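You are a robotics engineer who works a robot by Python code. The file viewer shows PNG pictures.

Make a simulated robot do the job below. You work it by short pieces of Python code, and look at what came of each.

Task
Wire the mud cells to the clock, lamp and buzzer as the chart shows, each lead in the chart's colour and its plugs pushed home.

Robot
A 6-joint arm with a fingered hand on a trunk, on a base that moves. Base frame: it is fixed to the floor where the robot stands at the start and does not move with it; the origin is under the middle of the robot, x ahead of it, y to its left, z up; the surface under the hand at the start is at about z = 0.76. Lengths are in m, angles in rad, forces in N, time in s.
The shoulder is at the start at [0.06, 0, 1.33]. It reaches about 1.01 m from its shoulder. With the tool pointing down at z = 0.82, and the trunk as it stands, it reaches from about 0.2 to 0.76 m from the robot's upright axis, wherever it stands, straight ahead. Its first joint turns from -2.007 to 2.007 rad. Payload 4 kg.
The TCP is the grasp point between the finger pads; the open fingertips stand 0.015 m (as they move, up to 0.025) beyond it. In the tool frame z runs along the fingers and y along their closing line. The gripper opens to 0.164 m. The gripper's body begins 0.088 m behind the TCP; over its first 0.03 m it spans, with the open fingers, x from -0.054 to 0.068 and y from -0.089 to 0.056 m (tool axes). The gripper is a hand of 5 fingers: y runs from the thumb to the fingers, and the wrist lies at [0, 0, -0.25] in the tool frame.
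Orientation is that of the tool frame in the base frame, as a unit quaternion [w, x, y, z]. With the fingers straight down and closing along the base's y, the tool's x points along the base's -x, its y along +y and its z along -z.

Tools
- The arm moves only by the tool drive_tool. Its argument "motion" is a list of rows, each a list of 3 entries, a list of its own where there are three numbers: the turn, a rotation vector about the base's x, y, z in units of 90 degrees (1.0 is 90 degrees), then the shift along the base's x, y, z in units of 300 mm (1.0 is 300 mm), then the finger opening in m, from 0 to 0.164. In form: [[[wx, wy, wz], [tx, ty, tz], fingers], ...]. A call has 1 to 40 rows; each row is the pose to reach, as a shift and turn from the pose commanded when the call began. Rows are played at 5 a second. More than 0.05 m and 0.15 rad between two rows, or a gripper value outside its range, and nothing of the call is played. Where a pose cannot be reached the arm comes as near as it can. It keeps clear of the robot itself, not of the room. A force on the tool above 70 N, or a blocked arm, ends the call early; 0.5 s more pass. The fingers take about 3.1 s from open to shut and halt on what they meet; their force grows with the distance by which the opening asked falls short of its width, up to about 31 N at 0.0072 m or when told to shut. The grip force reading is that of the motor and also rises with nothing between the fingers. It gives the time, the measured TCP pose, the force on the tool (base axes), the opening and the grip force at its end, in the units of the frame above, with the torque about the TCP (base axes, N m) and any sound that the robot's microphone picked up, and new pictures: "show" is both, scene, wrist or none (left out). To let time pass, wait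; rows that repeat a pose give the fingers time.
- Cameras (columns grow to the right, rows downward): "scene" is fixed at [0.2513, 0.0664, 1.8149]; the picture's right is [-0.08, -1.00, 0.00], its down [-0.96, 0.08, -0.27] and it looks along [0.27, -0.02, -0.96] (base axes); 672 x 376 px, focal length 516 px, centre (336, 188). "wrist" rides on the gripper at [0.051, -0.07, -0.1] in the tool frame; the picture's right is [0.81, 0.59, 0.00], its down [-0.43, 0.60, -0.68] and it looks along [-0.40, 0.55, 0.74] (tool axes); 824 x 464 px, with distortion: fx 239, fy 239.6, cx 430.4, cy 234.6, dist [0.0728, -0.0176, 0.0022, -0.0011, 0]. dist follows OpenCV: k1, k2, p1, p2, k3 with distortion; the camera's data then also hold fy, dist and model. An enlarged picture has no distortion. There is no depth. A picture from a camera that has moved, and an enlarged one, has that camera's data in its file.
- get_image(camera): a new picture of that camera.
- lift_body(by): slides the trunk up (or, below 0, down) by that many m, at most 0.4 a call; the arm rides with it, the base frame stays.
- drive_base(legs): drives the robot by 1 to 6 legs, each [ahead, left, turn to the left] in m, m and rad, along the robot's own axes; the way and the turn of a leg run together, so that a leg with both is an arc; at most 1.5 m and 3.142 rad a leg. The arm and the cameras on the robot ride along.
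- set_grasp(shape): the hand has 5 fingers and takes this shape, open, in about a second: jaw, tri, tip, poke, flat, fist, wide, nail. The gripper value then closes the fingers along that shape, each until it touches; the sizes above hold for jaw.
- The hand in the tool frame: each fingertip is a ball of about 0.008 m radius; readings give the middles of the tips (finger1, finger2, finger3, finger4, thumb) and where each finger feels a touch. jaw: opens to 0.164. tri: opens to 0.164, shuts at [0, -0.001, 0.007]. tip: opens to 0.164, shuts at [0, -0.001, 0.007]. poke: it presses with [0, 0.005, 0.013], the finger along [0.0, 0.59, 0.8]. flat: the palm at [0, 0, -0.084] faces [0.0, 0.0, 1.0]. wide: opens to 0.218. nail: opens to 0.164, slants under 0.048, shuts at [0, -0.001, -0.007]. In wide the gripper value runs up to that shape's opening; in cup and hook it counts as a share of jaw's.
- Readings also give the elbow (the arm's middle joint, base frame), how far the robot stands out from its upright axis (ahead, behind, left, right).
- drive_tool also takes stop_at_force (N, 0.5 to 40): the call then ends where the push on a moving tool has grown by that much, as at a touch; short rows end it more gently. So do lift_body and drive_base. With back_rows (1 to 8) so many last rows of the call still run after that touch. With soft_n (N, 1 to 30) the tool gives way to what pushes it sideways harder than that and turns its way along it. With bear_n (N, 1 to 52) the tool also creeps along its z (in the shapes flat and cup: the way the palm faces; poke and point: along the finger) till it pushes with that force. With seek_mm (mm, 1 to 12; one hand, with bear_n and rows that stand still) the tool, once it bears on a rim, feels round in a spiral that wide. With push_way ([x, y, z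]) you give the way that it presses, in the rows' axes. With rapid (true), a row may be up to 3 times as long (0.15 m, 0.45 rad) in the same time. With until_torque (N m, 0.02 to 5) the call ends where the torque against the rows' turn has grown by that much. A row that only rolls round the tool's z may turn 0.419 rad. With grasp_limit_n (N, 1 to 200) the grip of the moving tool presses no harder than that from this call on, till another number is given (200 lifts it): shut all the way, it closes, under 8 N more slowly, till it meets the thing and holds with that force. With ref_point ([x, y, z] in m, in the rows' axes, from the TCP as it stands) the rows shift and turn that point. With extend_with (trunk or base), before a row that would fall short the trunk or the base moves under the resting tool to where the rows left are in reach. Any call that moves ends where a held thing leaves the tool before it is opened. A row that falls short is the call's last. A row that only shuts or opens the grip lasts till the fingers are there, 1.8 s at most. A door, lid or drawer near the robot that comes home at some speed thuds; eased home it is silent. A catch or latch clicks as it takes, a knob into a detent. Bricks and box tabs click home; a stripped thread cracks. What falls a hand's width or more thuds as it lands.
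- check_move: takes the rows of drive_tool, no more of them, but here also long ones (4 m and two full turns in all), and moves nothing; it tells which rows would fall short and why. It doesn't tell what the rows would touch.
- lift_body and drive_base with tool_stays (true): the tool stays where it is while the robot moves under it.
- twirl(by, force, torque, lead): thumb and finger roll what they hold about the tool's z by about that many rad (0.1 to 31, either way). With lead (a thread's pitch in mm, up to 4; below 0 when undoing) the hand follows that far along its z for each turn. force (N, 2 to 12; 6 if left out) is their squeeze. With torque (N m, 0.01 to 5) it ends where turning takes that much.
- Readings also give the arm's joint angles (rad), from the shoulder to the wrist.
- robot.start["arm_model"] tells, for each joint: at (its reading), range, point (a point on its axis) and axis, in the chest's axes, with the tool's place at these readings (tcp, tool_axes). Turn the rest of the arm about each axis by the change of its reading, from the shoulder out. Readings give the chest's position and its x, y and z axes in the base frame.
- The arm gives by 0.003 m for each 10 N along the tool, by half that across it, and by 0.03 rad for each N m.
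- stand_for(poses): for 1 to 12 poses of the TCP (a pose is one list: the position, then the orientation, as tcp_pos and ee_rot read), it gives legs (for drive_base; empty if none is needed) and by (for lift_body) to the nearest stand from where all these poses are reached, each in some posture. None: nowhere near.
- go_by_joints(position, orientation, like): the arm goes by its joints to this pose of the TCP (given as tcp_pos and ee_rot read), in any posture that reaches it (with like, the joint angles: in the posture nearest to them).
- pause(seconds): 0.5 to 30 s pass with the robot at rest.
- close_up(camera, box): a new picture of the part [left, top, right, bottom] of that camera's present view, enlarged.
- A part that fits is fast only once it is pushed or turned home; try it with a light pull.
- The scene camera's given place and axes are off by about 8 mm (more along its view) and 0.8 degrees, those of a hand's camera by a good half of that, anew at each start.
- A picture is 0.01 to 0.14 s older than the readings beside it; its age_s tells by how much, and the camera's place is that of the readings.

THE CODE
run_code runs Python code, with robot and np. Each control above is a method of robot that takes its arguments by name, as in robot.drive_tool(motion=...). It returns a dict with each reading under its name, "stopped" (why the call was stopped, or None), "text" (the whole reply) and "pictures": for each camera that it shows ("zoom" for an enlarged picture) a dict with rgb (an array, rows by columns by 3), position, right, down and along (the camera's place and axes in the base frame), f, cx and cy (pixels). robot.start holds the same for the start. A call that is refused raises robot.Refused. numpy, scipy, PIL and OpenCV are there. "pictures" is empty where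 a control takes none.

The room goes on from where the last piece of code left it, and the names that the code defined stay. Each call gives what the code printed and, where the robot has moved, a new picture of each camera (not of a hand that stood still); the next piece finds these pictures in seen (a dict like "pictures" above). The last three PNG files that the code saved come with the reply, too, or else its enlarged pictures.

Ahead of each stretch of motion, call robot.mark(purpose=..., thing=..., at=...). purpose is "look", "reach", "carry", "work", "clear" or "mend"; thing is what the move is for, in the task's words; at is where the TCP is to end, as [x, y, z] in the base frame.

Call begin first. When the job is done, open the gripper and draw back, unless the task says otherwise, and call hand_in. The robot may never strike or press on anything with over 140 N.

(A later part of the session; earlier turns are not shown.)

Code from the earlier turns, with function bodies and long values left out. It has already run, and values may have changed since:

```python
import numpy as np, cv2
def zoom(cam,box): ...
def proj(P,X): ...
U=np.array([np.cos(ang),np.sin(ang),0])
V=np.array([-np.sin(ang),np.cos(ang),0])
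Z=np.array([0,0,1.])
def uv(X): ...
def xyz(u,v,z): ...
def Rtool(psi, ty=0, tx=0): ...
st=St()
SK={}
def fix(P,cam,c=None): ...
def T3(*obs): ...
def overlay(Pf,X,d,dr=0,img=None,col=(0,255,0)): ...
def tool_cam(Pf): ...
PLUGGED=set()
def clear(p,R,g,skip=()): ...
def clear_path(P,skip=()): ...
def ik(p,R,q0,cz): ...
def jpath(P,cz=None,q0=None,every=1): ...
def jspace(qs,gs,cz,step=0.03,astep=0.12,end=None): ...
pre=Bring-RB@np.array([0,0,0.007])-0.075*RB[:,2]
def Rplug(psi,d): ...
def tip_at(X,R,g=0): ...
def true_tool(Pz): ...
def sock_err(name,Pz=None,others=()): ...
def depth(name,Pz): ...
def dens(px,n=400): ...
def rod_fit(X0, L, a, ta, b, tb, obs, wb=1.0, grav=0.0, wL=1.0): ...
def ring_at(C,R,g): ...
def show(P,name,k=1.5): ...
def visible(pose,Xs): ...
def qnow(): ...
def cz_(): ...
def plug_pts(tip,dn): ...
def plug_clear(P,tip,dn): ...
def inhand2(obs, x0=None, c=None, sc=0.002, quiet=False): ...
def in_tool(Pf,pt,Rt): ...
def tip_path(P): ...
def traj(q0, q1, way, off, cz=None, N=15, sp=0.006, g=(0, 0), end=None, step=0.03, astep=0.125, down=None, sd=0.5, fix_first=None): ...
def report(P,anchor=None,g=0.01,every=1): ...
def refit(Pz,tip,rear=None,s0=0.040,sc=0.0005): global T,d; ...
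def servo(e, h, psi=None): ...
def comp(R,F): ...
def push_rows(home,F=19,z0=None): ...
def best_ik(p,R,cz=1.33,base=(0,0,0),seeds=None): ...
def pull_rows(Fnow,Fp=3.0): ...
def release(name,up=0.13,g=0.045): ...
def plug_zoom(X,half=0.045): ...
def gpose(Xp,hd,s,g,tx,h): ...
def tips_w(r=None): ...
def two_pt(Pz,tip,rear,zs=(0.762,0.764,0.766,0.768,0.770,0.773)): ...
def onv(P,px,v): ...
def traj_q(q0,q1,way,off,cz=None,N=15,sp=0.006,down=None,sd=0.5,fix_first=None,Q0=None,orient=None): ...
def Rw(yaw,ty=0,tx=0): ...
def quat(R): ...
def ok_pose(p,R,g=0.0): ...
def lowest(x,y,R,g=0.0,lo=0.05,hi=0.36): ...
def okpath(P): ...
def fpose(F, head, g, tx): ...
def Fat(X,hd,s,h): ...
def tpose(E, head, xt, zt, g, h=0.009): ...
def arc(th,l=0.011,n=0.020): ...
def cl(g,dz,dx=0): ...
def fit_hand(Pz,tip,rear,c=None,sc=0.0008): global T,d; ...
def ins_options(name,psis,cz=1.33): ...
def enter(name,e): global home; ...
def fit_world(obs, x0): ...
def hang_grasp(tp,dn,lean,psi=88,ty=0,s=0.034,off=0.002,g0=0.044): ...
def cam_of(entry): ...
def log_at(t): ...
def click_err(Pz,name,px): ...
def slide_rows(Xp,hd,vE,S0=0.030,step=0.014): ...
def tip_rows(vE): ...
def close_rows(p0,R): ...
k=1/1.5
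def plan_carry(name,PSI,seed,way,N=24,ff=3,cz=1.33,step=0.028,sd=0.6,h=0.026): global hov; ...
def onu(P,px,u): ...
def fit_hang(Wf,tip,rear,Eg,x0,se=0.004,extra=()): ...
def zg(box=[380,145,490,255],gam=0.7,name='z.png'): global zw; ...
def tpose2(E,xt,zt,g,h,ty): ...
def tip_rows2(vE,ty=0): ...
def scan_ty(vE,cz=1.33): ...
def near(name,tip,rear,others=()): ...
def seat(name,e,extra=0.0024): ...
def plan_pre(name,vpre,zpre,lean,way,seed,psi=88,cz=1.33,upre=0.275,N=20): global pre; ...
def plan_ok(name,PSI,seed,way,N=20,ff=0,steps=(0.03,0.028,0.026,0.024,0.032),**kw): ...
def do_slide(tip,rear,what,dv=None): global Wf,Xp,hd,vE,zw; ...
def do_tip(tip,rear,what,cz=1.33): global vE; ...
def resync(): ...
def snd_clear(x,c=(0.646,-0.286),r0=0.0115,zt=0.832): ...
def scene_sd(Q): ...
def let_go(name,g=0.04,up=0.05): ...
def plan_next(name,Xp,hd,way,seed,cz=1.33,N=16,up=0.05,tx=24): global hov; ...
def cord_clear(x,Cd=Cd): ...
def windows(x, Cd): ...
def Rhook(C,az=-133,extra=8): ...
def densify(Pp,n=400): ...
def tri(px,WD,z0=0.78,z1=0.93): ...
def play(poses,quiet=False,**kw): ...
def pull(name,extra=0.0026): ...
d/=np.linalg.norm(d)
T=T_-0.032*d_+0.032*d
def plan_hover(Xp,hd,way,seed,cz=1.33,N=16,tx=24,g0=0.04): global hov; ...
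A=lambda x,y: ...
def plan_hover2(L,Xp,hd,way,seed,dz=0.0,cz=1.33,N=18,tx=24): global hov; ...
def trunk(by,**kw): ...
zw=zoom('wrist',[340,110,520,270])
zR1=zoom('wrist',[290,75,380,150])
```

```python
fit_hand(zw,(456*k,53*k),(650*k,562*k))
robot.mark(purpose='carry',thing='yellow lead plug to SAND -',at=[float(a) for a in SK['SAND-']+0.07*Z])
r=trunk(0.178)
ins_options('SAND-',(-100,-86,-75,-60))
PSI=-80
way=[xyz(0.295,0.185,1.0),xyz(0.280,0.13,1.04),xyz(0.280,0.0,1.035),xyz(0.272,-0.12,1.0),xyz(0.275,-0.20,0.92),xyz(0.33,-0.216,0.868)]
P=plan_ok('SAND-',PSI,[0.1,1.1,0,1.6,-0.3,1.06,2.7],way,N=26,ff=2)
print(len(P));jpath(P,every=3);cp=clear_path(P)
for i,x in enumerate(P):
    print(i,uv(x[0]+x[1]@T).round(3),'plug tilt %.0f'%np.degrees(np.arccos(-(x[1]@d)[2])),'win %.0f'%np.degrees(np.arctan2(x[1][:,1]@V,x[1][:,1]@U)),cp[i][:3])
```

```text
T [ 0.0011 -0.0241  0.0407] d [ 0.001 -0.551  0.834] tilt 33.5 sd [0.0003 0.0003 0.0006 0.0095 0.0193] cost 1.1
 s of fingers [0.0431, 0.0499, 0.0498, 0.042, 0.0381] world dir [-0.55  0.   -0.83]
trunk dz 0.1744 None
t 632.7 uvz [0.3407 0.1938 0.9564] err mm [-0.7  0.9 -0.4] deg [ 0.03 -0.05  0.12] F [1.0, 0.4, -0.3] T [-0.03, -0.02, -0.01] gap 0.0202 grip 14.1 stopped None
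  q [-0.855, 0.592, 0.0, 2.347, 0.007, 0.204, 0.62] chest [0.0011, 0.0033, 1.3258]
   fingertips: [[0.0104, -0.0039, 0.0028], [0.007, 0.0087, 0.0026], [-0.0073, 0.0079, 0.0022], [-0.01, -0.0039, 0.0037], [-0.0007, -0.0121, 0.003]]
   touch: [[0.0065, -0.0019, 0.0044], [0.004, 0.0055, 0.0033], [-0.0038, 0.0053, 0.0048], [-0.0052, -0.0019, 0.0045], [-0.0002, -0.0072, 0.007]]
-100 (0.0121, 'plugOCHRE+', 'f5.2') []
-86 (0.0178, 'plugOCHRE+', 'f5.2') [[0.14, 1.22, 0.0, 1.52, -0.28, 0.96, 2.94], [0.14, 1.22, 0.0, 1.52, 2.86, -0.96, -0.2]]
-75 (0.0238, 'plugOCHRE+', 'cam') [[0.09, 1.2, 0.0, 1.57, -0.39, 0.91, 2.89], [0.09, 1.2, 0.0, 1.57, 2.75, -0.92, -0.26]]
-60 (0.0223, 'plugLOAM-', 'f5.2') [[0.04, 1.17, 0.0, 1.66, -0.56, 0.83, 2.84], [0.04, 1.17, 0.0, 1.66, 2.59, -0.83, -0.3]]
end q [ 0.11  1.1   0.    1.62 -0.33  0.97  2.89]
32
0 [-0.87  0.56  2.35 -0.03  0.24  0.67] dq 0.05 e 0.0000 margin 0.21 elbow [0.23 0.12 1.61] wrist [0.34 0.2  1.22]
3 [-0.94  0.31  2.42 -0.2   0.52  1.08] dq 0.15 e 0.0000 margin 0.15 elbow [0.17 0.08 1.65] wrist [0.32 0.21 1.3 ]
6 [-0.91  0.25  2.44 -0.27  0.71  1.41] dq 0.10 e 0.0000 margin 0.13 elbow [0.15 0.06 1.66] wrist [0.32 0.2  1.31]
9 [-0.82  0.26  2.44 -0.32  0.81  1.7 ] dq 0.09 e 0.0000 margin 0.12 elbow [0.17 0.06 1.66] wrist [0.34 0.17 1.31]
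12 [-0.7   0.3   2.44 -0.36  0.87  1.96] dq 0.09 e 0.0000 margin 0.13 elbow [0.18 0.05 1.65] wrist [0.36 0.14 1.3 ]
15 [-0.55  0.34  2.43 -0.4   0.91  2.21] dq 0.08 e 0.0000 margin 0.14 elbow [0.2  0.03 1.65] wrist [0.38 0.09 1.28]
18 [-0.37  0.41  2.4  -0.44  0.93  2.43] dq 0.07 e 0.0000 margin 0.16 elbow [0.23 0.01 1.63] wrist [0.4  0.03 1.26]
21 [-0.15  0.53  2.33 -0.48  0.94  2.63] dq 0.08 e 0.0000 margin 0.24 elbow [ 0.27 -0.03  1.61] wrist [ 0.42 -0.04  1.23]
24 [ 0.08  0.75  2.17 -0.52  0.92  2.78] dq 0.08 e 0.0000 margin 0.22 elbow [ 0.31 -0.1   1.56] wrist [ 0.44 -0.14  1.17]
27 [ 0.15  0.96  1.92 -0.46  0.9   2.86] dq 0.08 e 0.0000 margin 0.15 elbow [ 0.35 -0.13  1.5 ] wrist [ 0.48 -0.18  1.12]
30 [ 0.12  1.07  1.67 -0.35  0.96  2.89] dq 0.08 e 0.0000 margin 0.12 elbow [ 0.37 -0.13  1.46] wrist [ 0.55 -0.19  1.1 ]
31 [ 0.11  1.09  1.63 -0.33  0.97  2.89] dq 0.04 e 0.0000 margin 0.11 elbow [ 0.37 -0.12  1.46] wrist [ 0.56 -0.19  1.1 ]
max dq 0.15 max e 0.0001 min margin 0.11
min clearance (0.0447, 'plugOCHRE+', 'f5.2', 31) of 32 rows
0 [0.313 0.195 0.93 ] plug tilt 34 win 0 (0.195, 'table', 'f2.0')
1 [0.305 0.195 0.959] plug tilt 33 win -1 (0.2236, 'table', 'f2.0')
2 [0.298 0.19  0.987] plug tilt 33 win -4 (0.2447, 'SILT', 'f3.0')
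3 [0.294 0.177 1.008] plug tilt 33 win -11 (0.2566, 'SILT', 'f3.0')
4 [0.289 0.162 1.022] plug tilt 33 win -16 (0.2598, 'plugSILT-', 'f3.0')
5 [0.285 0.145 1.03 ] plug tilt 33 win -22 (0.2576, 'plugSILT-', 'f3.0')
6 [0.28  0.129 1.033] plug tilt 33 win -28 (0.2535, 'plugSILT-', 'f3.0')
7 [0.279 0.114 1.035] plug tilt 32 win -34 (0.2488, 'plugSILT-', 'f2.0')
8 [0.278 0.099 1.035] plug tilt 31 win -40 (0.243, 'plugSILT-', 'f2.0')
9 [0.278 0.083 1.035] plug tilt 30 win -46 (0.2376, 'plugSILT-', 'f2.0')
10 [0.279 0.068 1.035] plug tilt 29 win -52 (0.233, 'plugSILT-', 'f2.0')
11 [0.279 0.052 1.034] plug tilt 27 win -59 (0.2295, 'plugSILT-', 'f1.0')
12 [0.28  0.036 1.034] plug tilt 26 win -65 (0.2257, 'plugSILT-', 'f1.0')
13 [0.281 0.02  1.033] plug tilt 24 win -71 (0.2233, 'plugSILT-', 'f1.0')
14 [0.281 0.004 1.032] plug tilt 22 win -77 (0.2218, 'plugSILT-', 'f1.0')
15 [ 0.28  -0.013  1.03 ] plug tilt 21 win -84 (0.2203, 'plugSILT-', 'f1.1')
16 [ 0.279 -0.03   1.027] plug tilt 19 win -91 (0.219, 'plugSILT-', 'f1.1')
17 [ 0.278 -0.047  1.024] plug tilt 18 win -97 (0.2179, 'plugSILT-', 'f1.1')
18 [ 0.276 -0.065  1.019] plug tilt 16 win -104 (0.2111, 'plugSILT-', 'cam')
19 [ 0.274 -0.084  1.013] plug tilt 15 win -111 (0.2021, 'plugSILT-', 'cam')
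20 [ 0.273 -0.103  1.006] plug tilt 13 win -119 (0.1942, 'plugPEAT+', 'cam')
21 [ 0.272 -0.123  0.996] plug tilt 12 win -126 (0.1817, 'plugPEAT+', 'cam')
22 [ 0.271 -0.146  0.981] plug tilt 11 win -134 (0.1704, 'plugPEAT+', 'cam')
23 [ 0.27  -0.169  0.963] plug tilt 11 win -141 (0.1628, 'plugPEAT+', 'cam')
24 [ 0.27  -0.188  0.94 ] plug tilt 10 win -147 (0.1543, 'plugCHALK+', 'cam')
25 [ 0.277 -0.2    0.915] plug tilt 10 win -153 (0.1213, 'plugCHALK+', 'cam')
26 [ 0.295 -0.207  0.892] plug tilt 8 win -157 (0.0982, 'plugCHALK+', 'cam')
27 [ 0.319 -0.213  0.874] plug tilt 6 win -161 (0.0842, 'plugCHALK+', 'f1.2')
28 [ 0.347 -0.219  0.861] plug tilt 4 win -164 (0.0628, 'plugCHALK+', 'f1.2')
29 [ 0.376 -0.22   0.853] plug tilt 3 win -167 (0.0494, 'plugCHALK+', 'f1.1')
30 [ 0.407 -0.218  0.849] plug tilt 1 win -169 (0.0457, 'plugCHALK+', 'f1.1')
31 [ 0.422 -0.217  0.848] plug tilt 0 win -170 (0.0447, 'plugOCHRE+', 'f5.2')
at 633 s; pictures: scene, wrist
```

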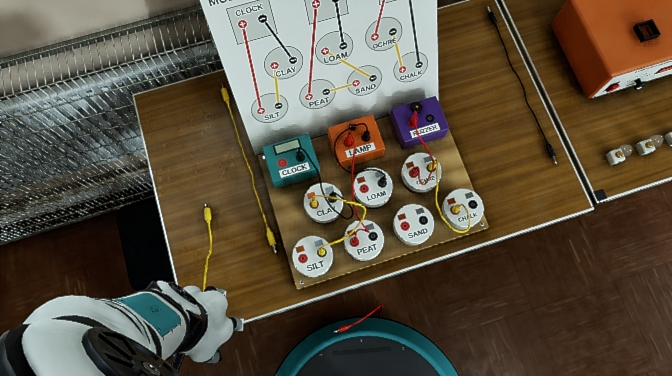

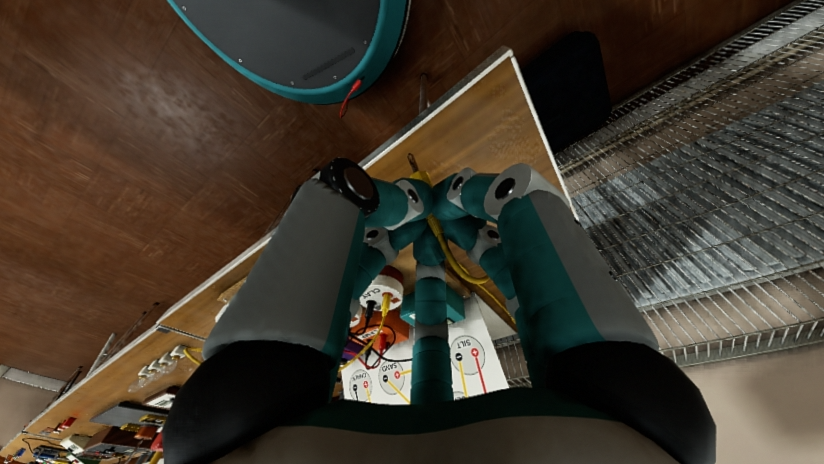

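```python
robot.mark(purpose='carry',thing='yellow lead plug to SAND -',at=[float(a) for a in P[-1][0]])
r=play(P);zg([380,135,490,250],gam=0.9)
```

```text
t 639.7 uvz [ 0.424  -0.2141  0.8969] err mm [-0.3  1.4  1.6] deg [-0.14  0.23  0.25] F [-0.5, -0.4, 0.1] T [-0.03, 0.0, 0.01] gap 0.0201 grip 14.6 stopped None
  q [0.113, 1.075, 0.0, 1.646, -0.339, 0.97, 2.896] chest [0.0031, 0.0001, 1.3242]
   fingertips: [[0.0104, -0.0028, 0.002], [0.007, 0.0087, 0.0026], [-0.0073, 0.0079, 0.0022], [-0.01, -0.0039, 0.0037], [-0.0005, -0.0117, 0.003]]
   touch: [[0.0053, -0.002, 0.0035], [0.0038, 0.0047, 0.0045], [-0.0042, 0.0048, 0.0036], [-0.0048, -0.001, 0.0047], [0.0002, -0.0066, 0.0067]]
   joints allow a turn about the tool's z of: [0.0, -5.76]
at 640 s; pictures: scene, wrist, z.png
```

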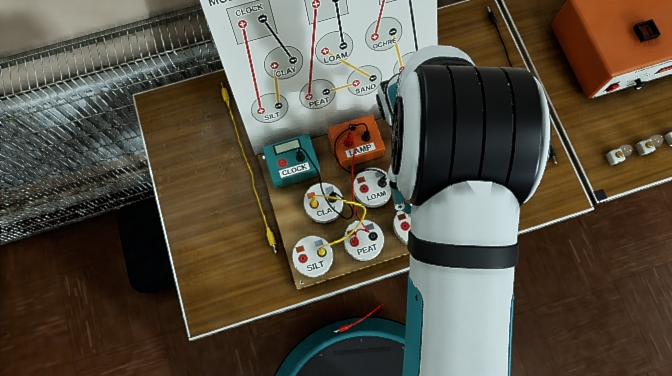

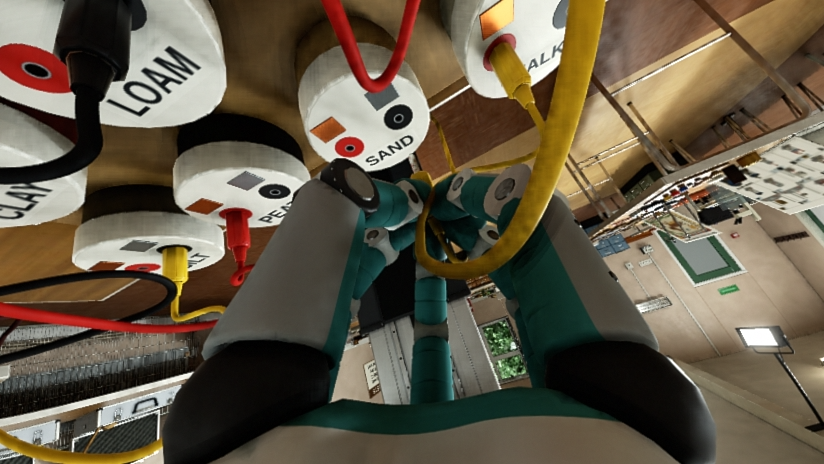

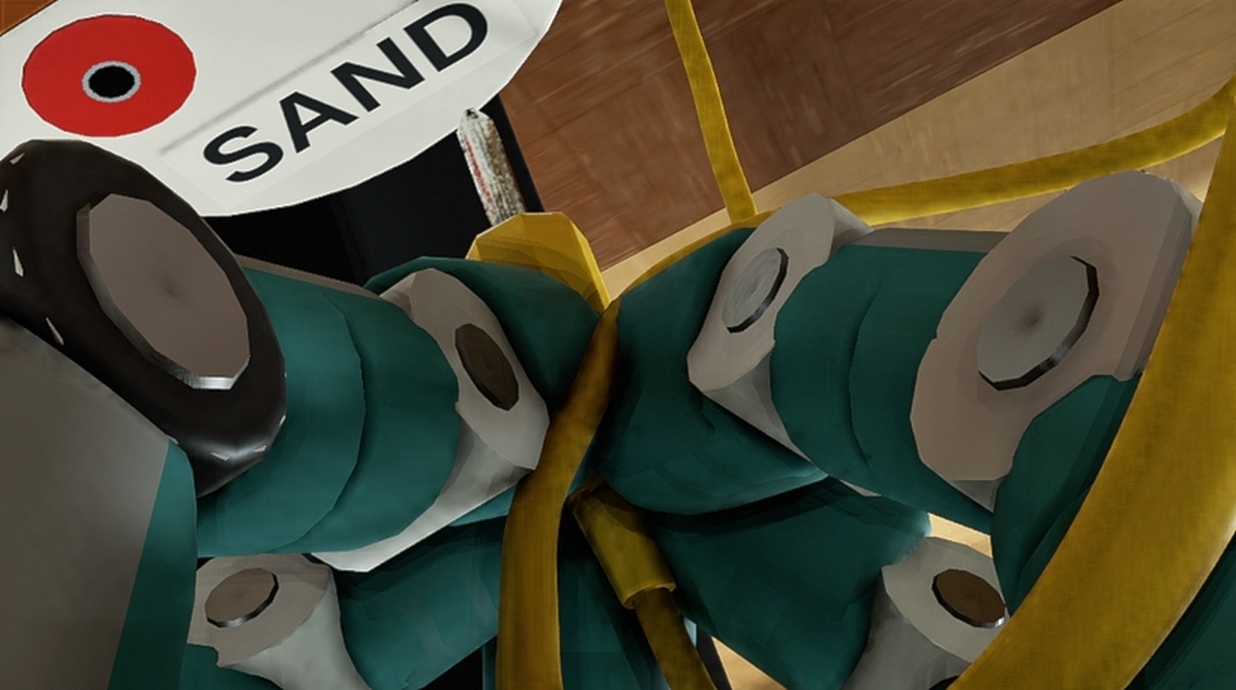

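```python
near('SAND-',(471,110),(648,590),['SAND+'])
```

```text
T [ 0.0013 -0.0232  0.0423] d [ 0.004 -0.532  0.847] tilt 32.1 sd [0.0003 0.0003 0.0006 0.0092 0.0179] cost 1.3
 s of fingers [0.0449, 0.0505, 0.0505, 0.043, 0.0394] world dir [-0.03 -0.01 -1.  ]
SAND- d(uv) mm [0.1 0.5] R 9.4 q 1.0 | SAND+ d(uv) mm [0.  0.5] R 9.43 q 1.0 | 
tip - socket mm [-3.12  0.71 25.25] seen dir [-0.0227 -0.012  -0.9997]
(0.0317, 'plugOCHRE+', 'f5.2')
t 642.5 uvz [ 0.4254 -0.2171  0.876 ] err mm [-0.4 -0.1  0.9] deg [-0.1   0.08  0.25] F [-0.5, 0.1, -0.8] T [-0.04, -0.01, 0.05] gap 0.0201 grip 14.9 stopped None
  q [0.122, 1.115, 0.0, 1.623, -0.339, 0.93, 2.892] chest [0.0032, -0.0, 1.3242]
   fingertips: [[0.0104, -0.0028, 0.002], [0.007, 0.0087, 0.0026], [-0.0073, 0.0079, 0.0022], [-0.01, -0.0039, 0.0037], [-0.0005, -0.0117, 0.003]]
   touch: [[0.0063, -0.0014, 0.0043], [0.0034, 0.0049, 0.0034], [-0.0041, 0.0052, 0.004], [-0.005, -0.0017, 0.0042], [0.0012, -0.0069, 0.0062]]
   joints allow a turn about the tool's z of: [0.0, -5.76]
at 643 s; pictures: scene, wrist, z.png
```

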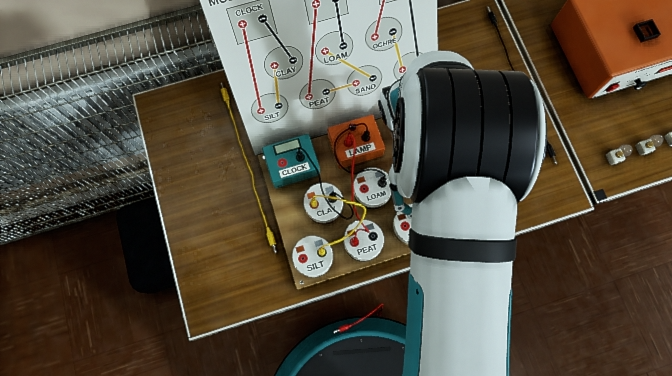

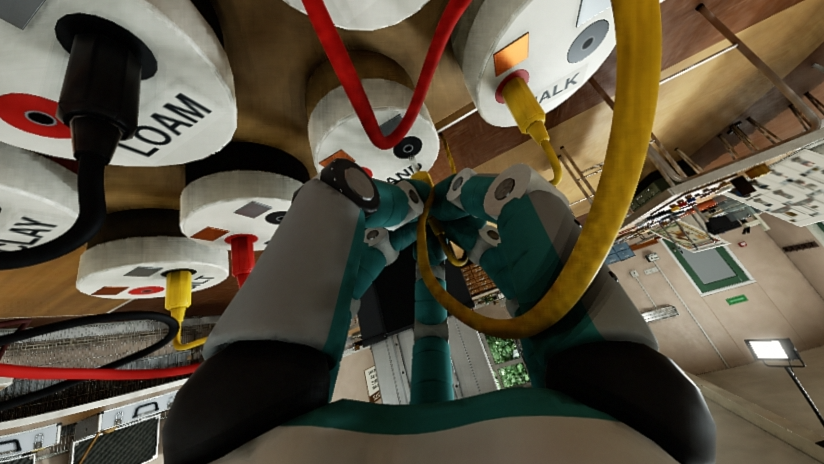

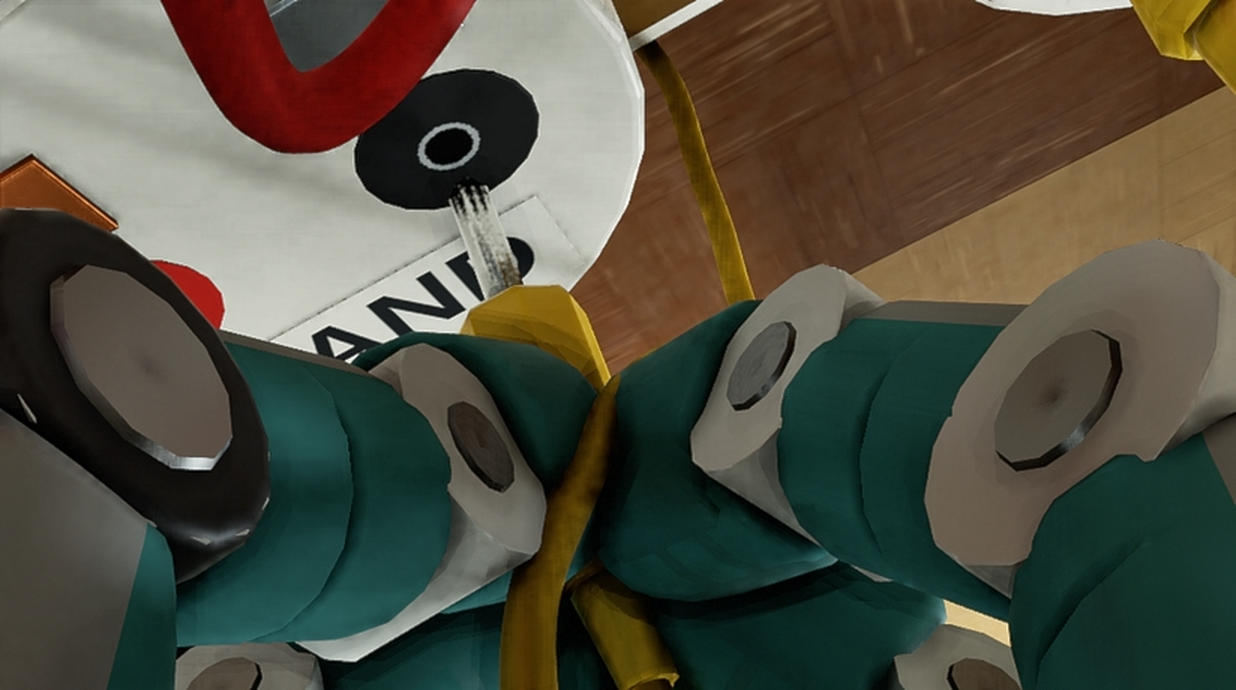

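```python
print('pred',proj(tool_cam(zw),T)/k)
refit(zw,(466*k,180*k),s0=0.045)
e=click_err(zw,'SAND-',(449*k,146.5*k))
if np.hypot(*e[:2])<0.003:
    ok=seat('SAND-',e,0.0022);print(ok)
zg([340,90,560,300],gam=0.9)
```

```text
pred [463.6725 176.6703]
T [ 0.0012 -0.0227  0.0425] d [ 0.001 -0.522  0.853] tilt 31.5 moved mm [-0.1  0.5  0.3] cost 0.0
tip - socket mm [ 0.7  -0.42  5.  ] socket vs map [-0.2 -0.8  0. ]
t 644.8 uvz [ 0.4254 -0.2158  0.8595] err mm [-0.   0.8 -0. ] deg [-0.1   0.08  0.25] F [-0.5, 0.2, 0.3] T [-0.04, -0.04, 0.0] gap 0.02 grip 14.5 stopped stopped in row 7: the force on the tool changed by as much as was asked; the commanded pose now lies on the row's line, as far along as the tool got
  q [0.12, 1.154, 0.0, 1.599, -0.342, 0.916, 2.899] chest [0.0032, -0.0, 1.3241]
   fingertips: [[0.0104, -0.0028, 0.002], [0.007, 0.0087, 0.0026], [-0.0073, 0.0079, 0.0022], [-0.01, -0.0039, 0.0037], [-0.0005, -0.0117, 0.003]]
   touch: [[0.0064, -0.0007, 0.0033], [0.004, 0.0048, 0.0047], [-0.0035, 0.0051, 0.0047], [-0.0054, -0.0019, 0.0039], [0.0, -0.0074, 0.0064]]
   joints allow a turn about the tool's z of: [0.0, -5.76]
   stopped in row 7: the force on the tool changed by as much as was asked; the commanded pose now lies on the row's line, as far along as the tool got
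left to home mm 7.4
t 646.3 uvz [ 0.426  -0.2158  0.8522] err mm [1.8 1.5 5. ] deg [-0.25  0.05  0.29] F [0.5, 0.4, 16.2] T [-0.06, 0.03, -0.03] gap 0.0193 grip 21.9 stopped None
  q [0.12, 1.175, 0.0, 1.581, -0.346, 0.913, 2.902] chest [0.001, 0.0012, 1.3234]
   fingertips: [[0.0104, -0.0028, 0.002], [0.007, 0.0087, 0.0026], [-0.0073, 0.0079, 0.0022], [-0.0103, -0.0027, 0.0034], [-0.0004, -0.0095, 0.0024]]
   touch: [[0.0054, -0.0023, 0.0051], [0.0042, 0.0061, 0.0042], [-0.0039, 0.0053, 0.0033], [-0.005, -0.0022, 0.0042], [-0.0006, -0.006, 0.0053]]
   joints allow a turn about the tool's z of: [0.0, -5.76]
   heard: snap
snap True
tip - socket (model) mm [  0.3  -1.2 -19. ]
pull force [0.9, -1.7, -4.2]
tip - socket (model) mm [ -0.7   0.2 -17.7]
True
at 648 s; pictures: scene, wrist, z.png
```

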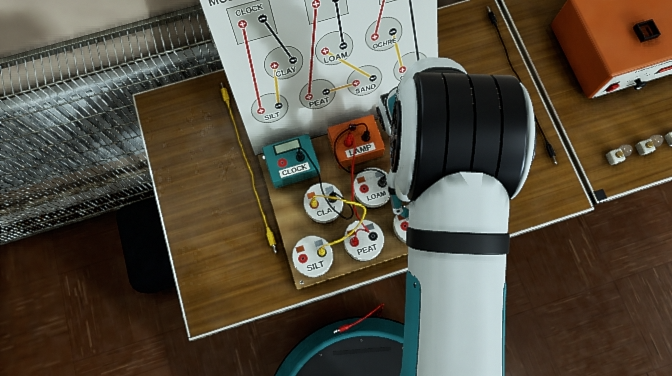

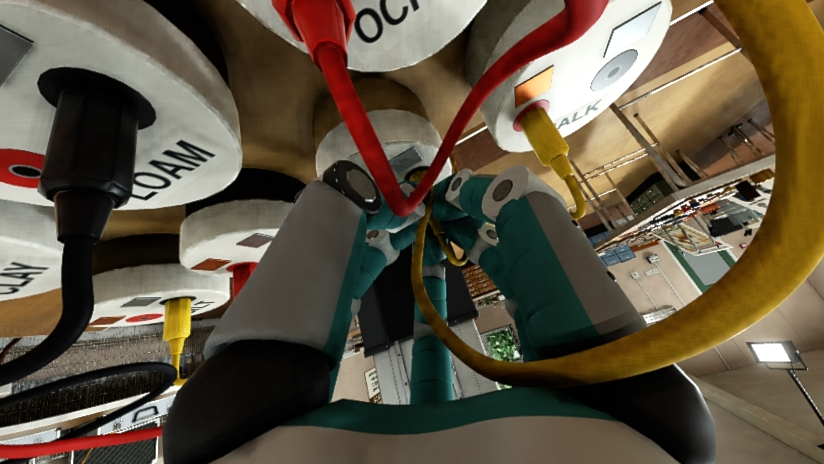

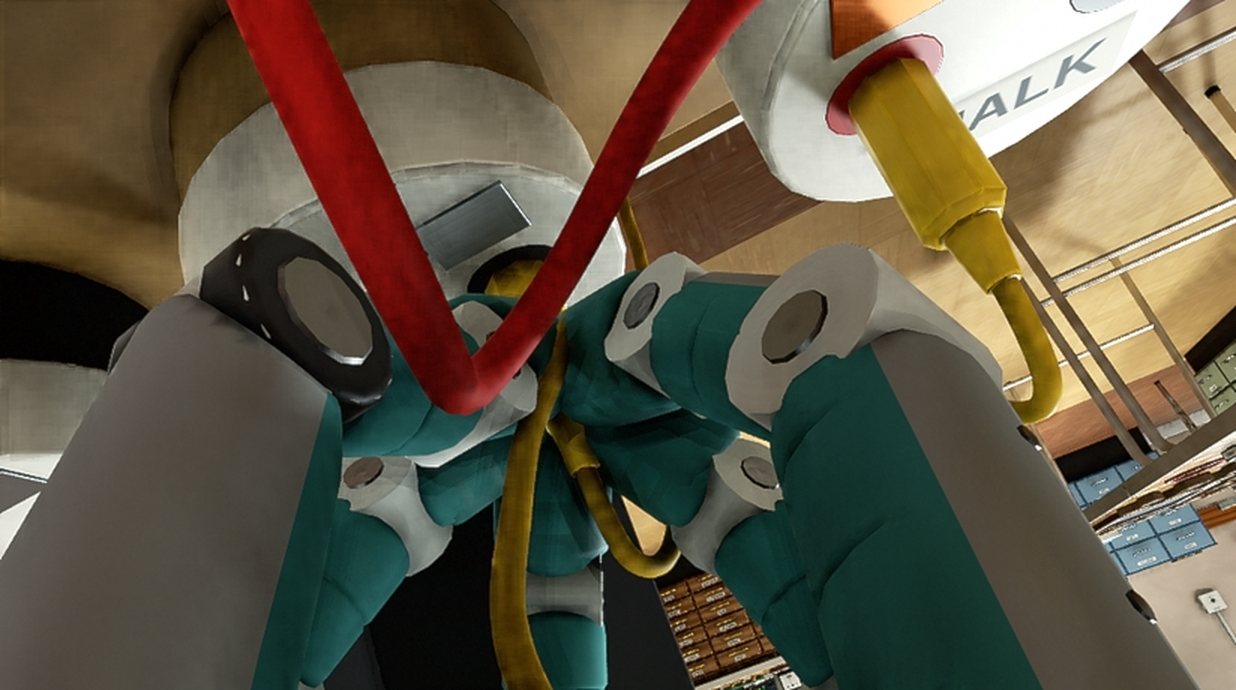

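```python
p0,R0=st.p.copy(),st.R.copy();PLUGGED.add('SAND-')
L=[(p0,R0,0.022),(p0+0.008*Z,R0,0.028),(p0+0.026*Z-0.003*R0[:,2],R0,0.034),(p0+0.05*Z-0.008*R0[:,2],R0,0.036)]
print([clear(*x) for x in L]);assert okpath(L)
robot.mark(purpose='clear',thing='yellow lead plug in SAND -',at=[float(a) for a in L[-1][0]])
r=play(L[:1],quiet=True)
r=play(L[1:],stop_at_force=3.5)
```

```text
[(-0.0004, 'plugSAND-', 'f5.0'), (0.0021, 'plugSAND-', 'f5.0'), (0.0093, 'plugSAND-', 'f5.0'), (0.0242, 'plugSAND-', 'f5.0')]
t 651.1 uvz [ 0.4288 -0.2154  0.9124] err mm [-0.6  0.4  0.6] deg [-0.16 -0.01  0.28] F [0.4, -0.3, -0.8] T [-0.01, -0.02, 0.01] gap 0.0335 grip 0.2 stopped None
  q [0.117, 1.028, 0.0, 1.67, -0.326, 0.967, 2.878] chest [0.0029, -0.0002, 1.3232]
   fingertips: [[0.0234, -0.0079, 0.007], [0.0152, 0.0213, 0.0062], [-0.0149, 0.0208, 0.0072], [-0.0239, -0.008, 0.0074], [-0.0001, -0.0254, 0.007]]
   joints allow a turn about the tool's z of: [0.0, -5.76]
at 651 s; pictures: scene, wrist
```

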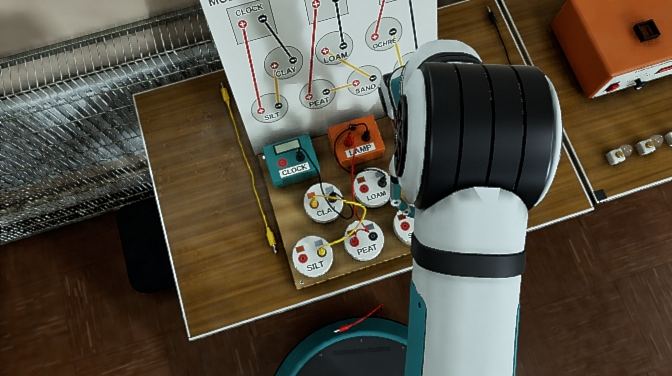

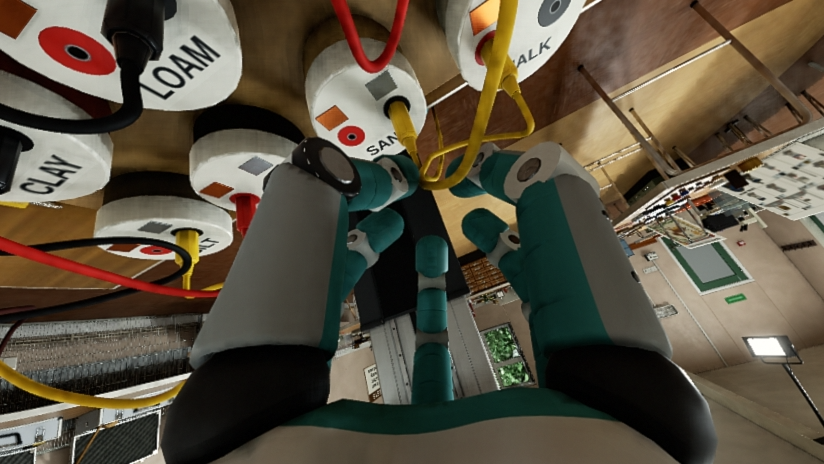

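```python
def plan_pre2(L,vpre,zpre,lean,way,seed,psi=88,cz=None,upre=0.275,N=20):
    global pre
    cz=cz_() if cz is None else cz
    pre=ring_at(xyz(upre,vpre,zpre),Rtool(psi,0,-lean),0.055)
    s0=L[-1] if L else (st.p,st.R,st.g)
    q1=ik(pre[0],pre[1],np.array(seed,float),cz)[0];q0=ik(s0[0],s0[1],qnow(),cz)[0];print('pre q',q1.round(2))
    Q=traj_q(q0,q1,way,np.zeros(3),cz=cz,N=N)
    for step,ast in ((0.04,0.135),(0.038,0.125),(0.036,0.118),(0.034,0.11),(0.032,0.10)):
        keep=st.p.copy();st.p=s0[0].copy()
        try: P=jspace(Q,np.linspace(s0[2],0.055,len(Q)),cz,step=step,astep=ast,end=pre)
        finally: st.p=keep
        if okpath(L+P): return L+P
    print('NO PATH');return L+P
way=[xyz(0.42,-0.216,0.965),xyz(0.29,-0.23,0.93),xyz(0.24,-0.235,0.80)]
P=plan_pre2([],-0.23,0.65,26,way,[0.9,1.7,0,2.0,-0.8,-1.0,-0.6],N=24)
print(len(P));jpath(P,every=3);clear_path(P)
print([uv(x[0]).round(3).tolist() for x in P])
```

```text
pre q [ 0.89  1.61  0.    1.91 -0.63 -0.71 -0.53]
26
0 [ 0.12  0.99  1.69 -0.32  0.97  2.81] dq 0.07 e 0.0000 margin 0.20 elbow [ 0.36 -0.12  1.48] wrist [ 0.56 -0.19  1.14]
3 [ 0.14  0.84  1.84 -0.32  0.91  2.4 ] dq 0.14 e 0.0000 margin 0.50 elbow [ 0.33 -0.12  1.53] wrist [ 0.53 -0.19  1.19]
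6 [ 0.23  0.8   1.99 -0.34  0.79  1.97] dq 0.14 e 0.0000 margin 0.57 elbow [ 0.31 -0.14  1.54] wrist [ 0.47 -0.21  1.18]
9 [ 0.35  0.8   2.12 -0.37  0.65  1.54] dq 0.14 e 0.0000 margin 0.44 elbow [ 0.29 -0.17  1.54] wrist [ 0.4  -0.23  1.16]
12 [ 0.46  0.87  2.18 -0.41  0.44  1.12] dq 0.14 e 0.0000 margin 0.39 elbow [ 0.29 -0.2   1.52] wrist [ 0.35 -0.25  1.12]
15 [ 0.58  1.02  2.17 -0.46  0.17  0.7 ] dq 0.14 e 0.0000 margin 0.39 elbow [ 0.28 -0.25  1.47] wrist [ 0.29 -0.26  1.07]
18 [ 0.7   1.18  2.14 -0.51 -0.11  0.29] dq 0.17 e 0.0000 margin 0.43 elbow [ 0.26 -0.29  1.42] wrist [ 0.24 -0.26  1.02]
21 [ 0.8   1.37  2.07 -0.57 -0.39 -0.1 ] dq 0.13 e 0.0001 margin 0.50 elbow [ 0.24 -0.32  1.36] wrist [ 0.2  -0.25  0.96]
24 [ 0.88  1.58  1.94 -0.62 -0.67 -0.47] dq 0.12 e 0.0000 margin 0.63 elbow [ 0.22 -0.33  1.28] wrist [ 0.17 -0.23  0.89]
25 [ 0.89  1.61  1.91 -0.63 -0.71 -0.53] dq 0.06 e 0.0000 margin 0.66 elbow [ 0.21 -0.33  1.27] wrist [ 0.16 -0.23  0.88]
max dq 0.17 max e 0.0001 min margin 0.20
min clearance (0.0358, 'plugSAND-', 'f5.0', 0) of 26 rows
[[0.429, -0.216, 0.926], [0.427, -0.216, 0.949], [0.422, -0.216, 0.962], [0.414, -0.216, 0.965], [0.399, -0.218, 0.963], [0.378, -0.22, 0.959], [0.353, -0.223, 0.953], [0.328, -0.226, 0.946], [0.307, -0.228, 0.939], [0.291, -0.23, 0.931], [0.28, -0.231, 0.92], [0.27, -0.232, 0.905], [0.261, -0.233, 0.887], [0.253, -0.234, 0.867], [0.247, -0.234, 0.845], [0.242, -0.235, 0.824], [0.24, -0.235, 0.805], [0.24, -0.235, 0.786], [0.241, -0.235, 0.768], [0.243, -0.234, 0.75], [0.246, -0.234, 0.732], [0.25, -0.233, 0.714], [0.255, -0.232, 0.697], [0.262, -0.231, 0.679], [0.269, -0.23, 0.663], [0.272, -0.23, 0.655]]
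at 651 s; pictures: scene, wrist
```

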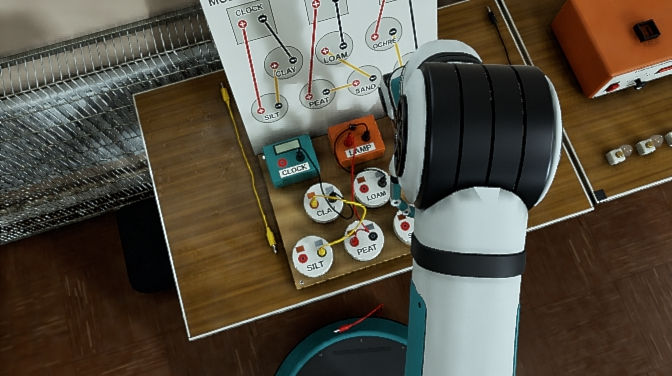

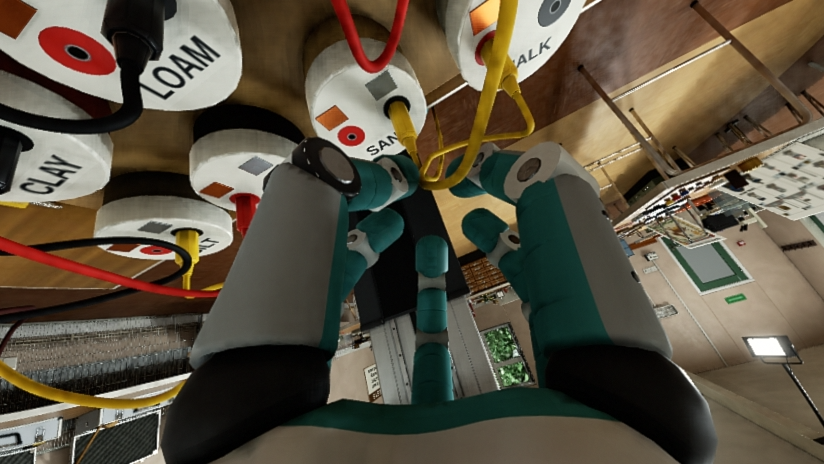

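```python
way=[xyz(0.425,-0.216,0.985),xyz(0.29,-0.23,0.945),xyz(0.24,-0.235,0.80)]
P=plan_pre2([],-0.23,0.65,26,way,[0.9,1.7,0,2.0,-0.8,-1.0,-0.6],N=24)
jpath(P,every=0);clear_path(P);assert okpath(P)
robot.mark(purpose='reach',thing='yellow lead, hanging second plug',at=[float(a) for a in P[-1][0]])
r=play(P)
zw=zoom('wrist',[380,130,520,235]);Wf=fix(zw,'wrist');show(np.clip((zw['rgb']/255.)**0.7*255,0,255).astype(np.uint8),'z.png',1.5)
zs=zoom('scene',[380,230,492,293]);Sf=fix(zs,'scene');show(np.clip((zs['rgb']/255.)**0.7*255,0,255).astype(np.uint8),'s.png',1.5)
```

```text
pre q [ 0.89  1.61  0.    1.91 -0.63 -0.71 -0.53]
max dq 0.16 max e 0.0002 min margin 0.20
min clearance (0.0362, 'table', 'f2.2', 24) of 26 rows
t 657.1 uvz [ 0.2717 -0.2287  0.6539] err mm [-1.   1.  -1.5] deg [0.1  0.23 0.07] F [0.2, -0.6, -0.3] T [-0.01, 0.03, -0.02] gap 0.0555 grip 0.0 stopped None
  q [0.887, 1.614, 0.0, 1.909, -0.63, -0.712, -0.529] chest [0.0012, 0.0, 1.3244]
   fingertips: [[0.0335, -0.011, 0.0063], [0.0207, 0.0277, 0.0072], [-0.0208, 0.0292, 0.0076], [-0.0339, -0.0109, 0.0068], [0.0002, -0.0363, 0.006]]
   joints allow a turn about the tool's z of: [3.491, -2.443]
at 657 s; pictures: scene, wrist, z.png, s.png
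```

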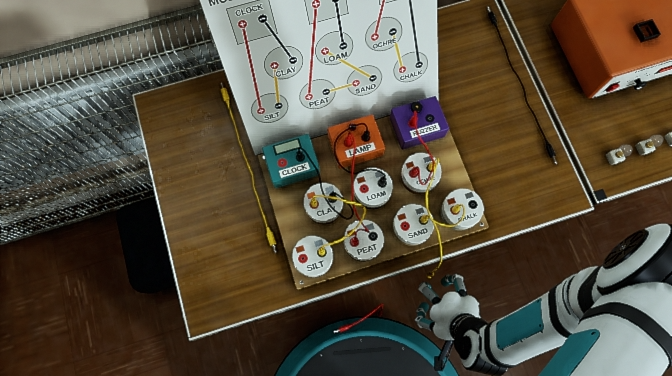

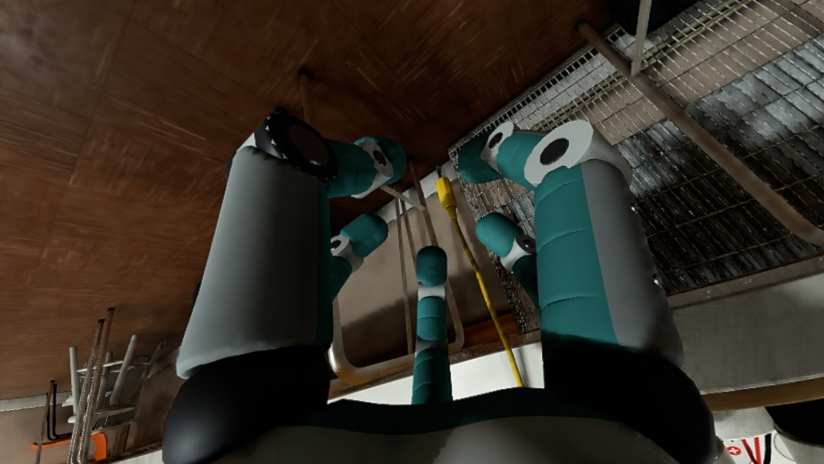

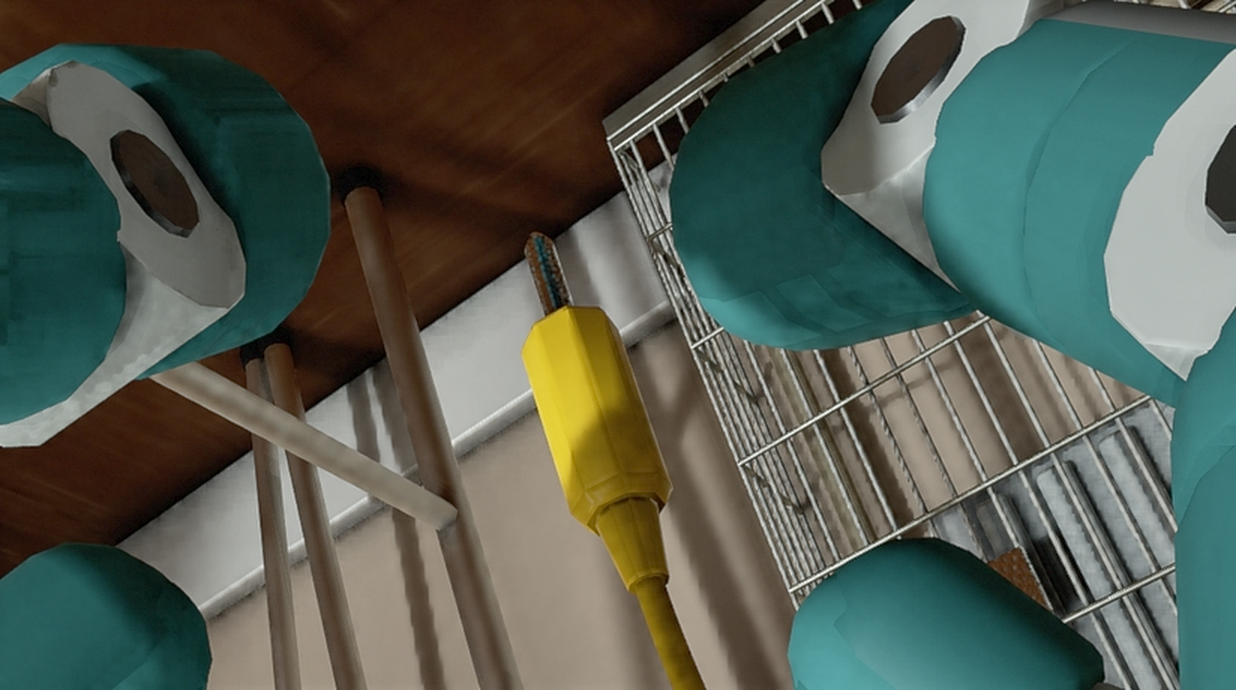

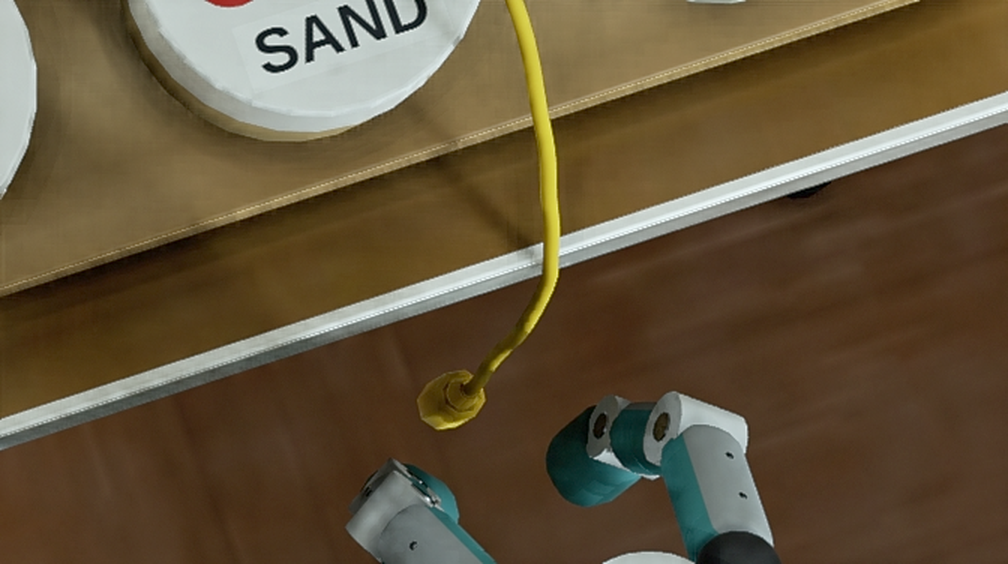

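```python
tp,dn=fit_world([(Wf,0,A(538,234),0.3),(Wf,0.055,A(647,578),0.3),(Sf,0.055,A(472,388),1.5),(Sf,0.018,A(441,405),2.0)],xyz(0.33,-0.23,0.6))
P=hang_grasp(tp,dn,25,psi=90,s=0.039,off=-0.001,g0=0.044)
print(plug_clear(P,tp,dn));print([clear(*x)[0] for x in P]);assert okpath(P)
assert min(plug_clear(P[:-1],tp,dn))>0.004 and min(clear(*x)[0] for x in P)>0.003
robot.mark(purpose='reach',thing='yellow lead, hanging second plug',at=[float(a) for a in P[-1][0]])
r=play(P[:-1]);Pc=P[-1]
zw=zoom('wrist',[370,130,510,260]);Wf=fix(zw,'wrist');show(overlay(Wf,tp,dn),'o.png',1.5)
```

```text
tip [ 0.3315 -0.2353  0.5715] dir [ 0.012  0.034 -0.999] sd [0.001  0.0003 0.0008 0.0146 0.0076] cost 0.8
[0.0236, 0.0146, 0.009, 0.0083, 0.0093, 0.0127, 0.0108, -0.0092]
[0.0341, 0.0302, 0.0282, 0.0253, 0.0215, 0.0122, 0.007, 0.007]
t 659.0 uvz [ 0.3288 -0.2353  0.6148] err mm [-0.9  1.1 -1.2] deg [-0.08 -0.25 -0.08] F [-0.1, -0.8, 0.4] T [0.0, -0.01, 0.02] gap 0.0415 grip 0.0 stopped None
  q [0.707, 1.695, 0.0, 1.716, -0.609, -0.637, -0.374] chest [0.0016, 0.0002, 1.3244]
   fingertips: [[0.0268, -0.0094, 0.006], [0.0177, 0.0221, 0.0054], [-0.0175, 0.022, 0.0058], [-0.0265, -0.0077, 0.0065], [0.0002, -0.029, 0.0073]]
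   joints allow a turn about the tool's z of: [3.316, -2.618]
at 659 s; pictures: scene, wrist, o.png
```

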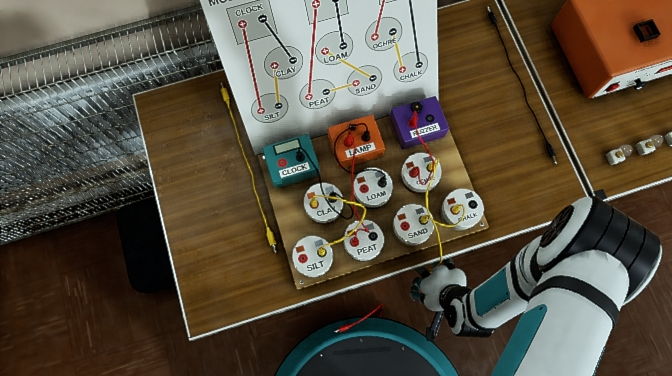

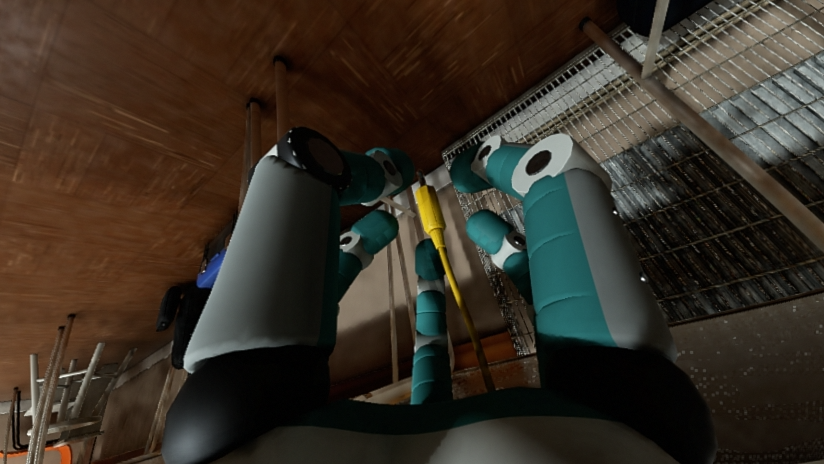

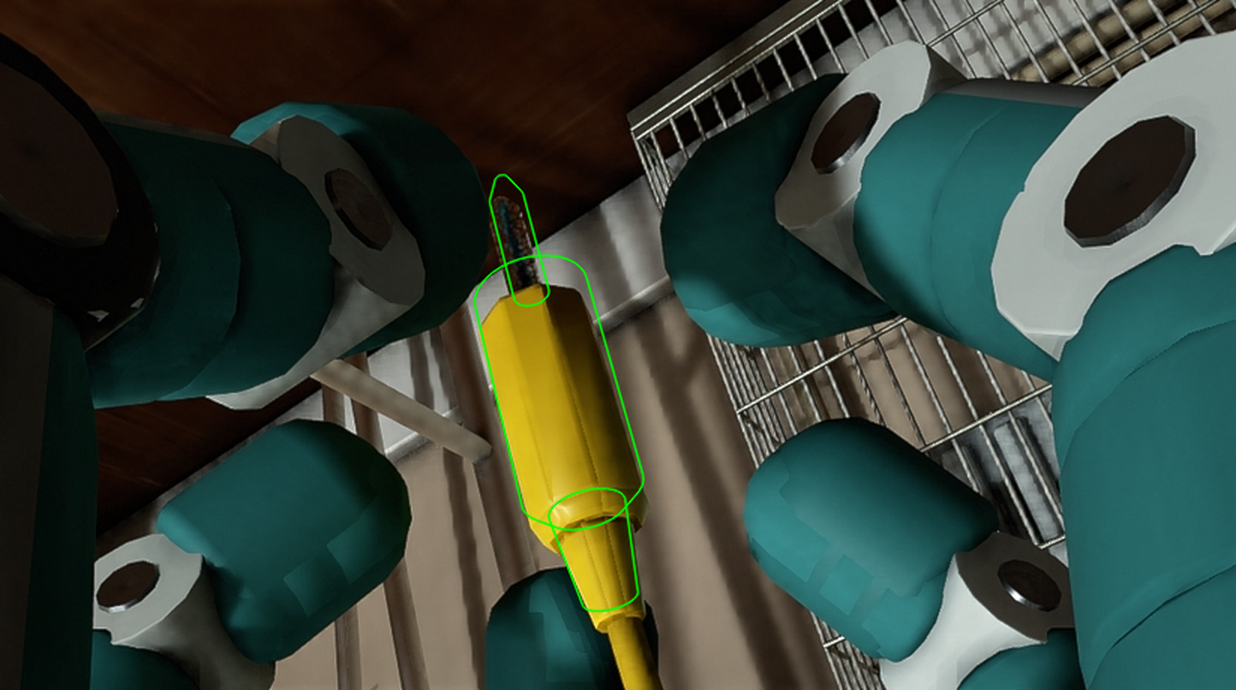

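```python
p=st.p+0.001*U+0.003*Z;R=st.R.copy()
P=[(p,R,0.034),(p,R,0.0)];print(clear(*P[0]))
r=play(P,grasp_limit_n=15);zg(gam=0.7)
zs=zoom('scene',[310,130,460,260]);Sf=fix(zs,'scene');show(zs['rgb'],'s.png',1.5)
```

```text
(0.0057, 'table', 'body')
t 661.5 uvz [ 0.3299 -0.2356  0.6191] err mm [-0.8  0.8  0.1] deg [-0.15 -0.34 -0.1 ] F [-0.2, 0.2, 1.3] T [0.01, -0.01, -0.01] gap 0.008 grip 15.4 stopped None
  q [0.703, 1.686, 0.0, 1.726, -0.606, -0.639, -0.374] chest [0.0016, 0.0002, 1.3244]
   fingertips: [[0.0128, -0.0038, 0.0055], [0.0084, 0.0103, 0.0059], [-0.0062, 0.0087, 0.0065], [-0.0092, -0.0027, 0.0054], [0.0, -0.0103, 0.0052]]
   touch: [[0.0067, -0.0021, 0.0077], [0.0047, 0.0054, 0.0049], [-0.0039, 0.0061, 0.0054], [-0.0058, -0.0018, 0.0061], [0.0007, -0.0058, 0.0066]]
   joints allow a turn about the tool's z of: [3.316, -2.618]
at 662 s; pictures: scene, wrist, z.png, s.png
```

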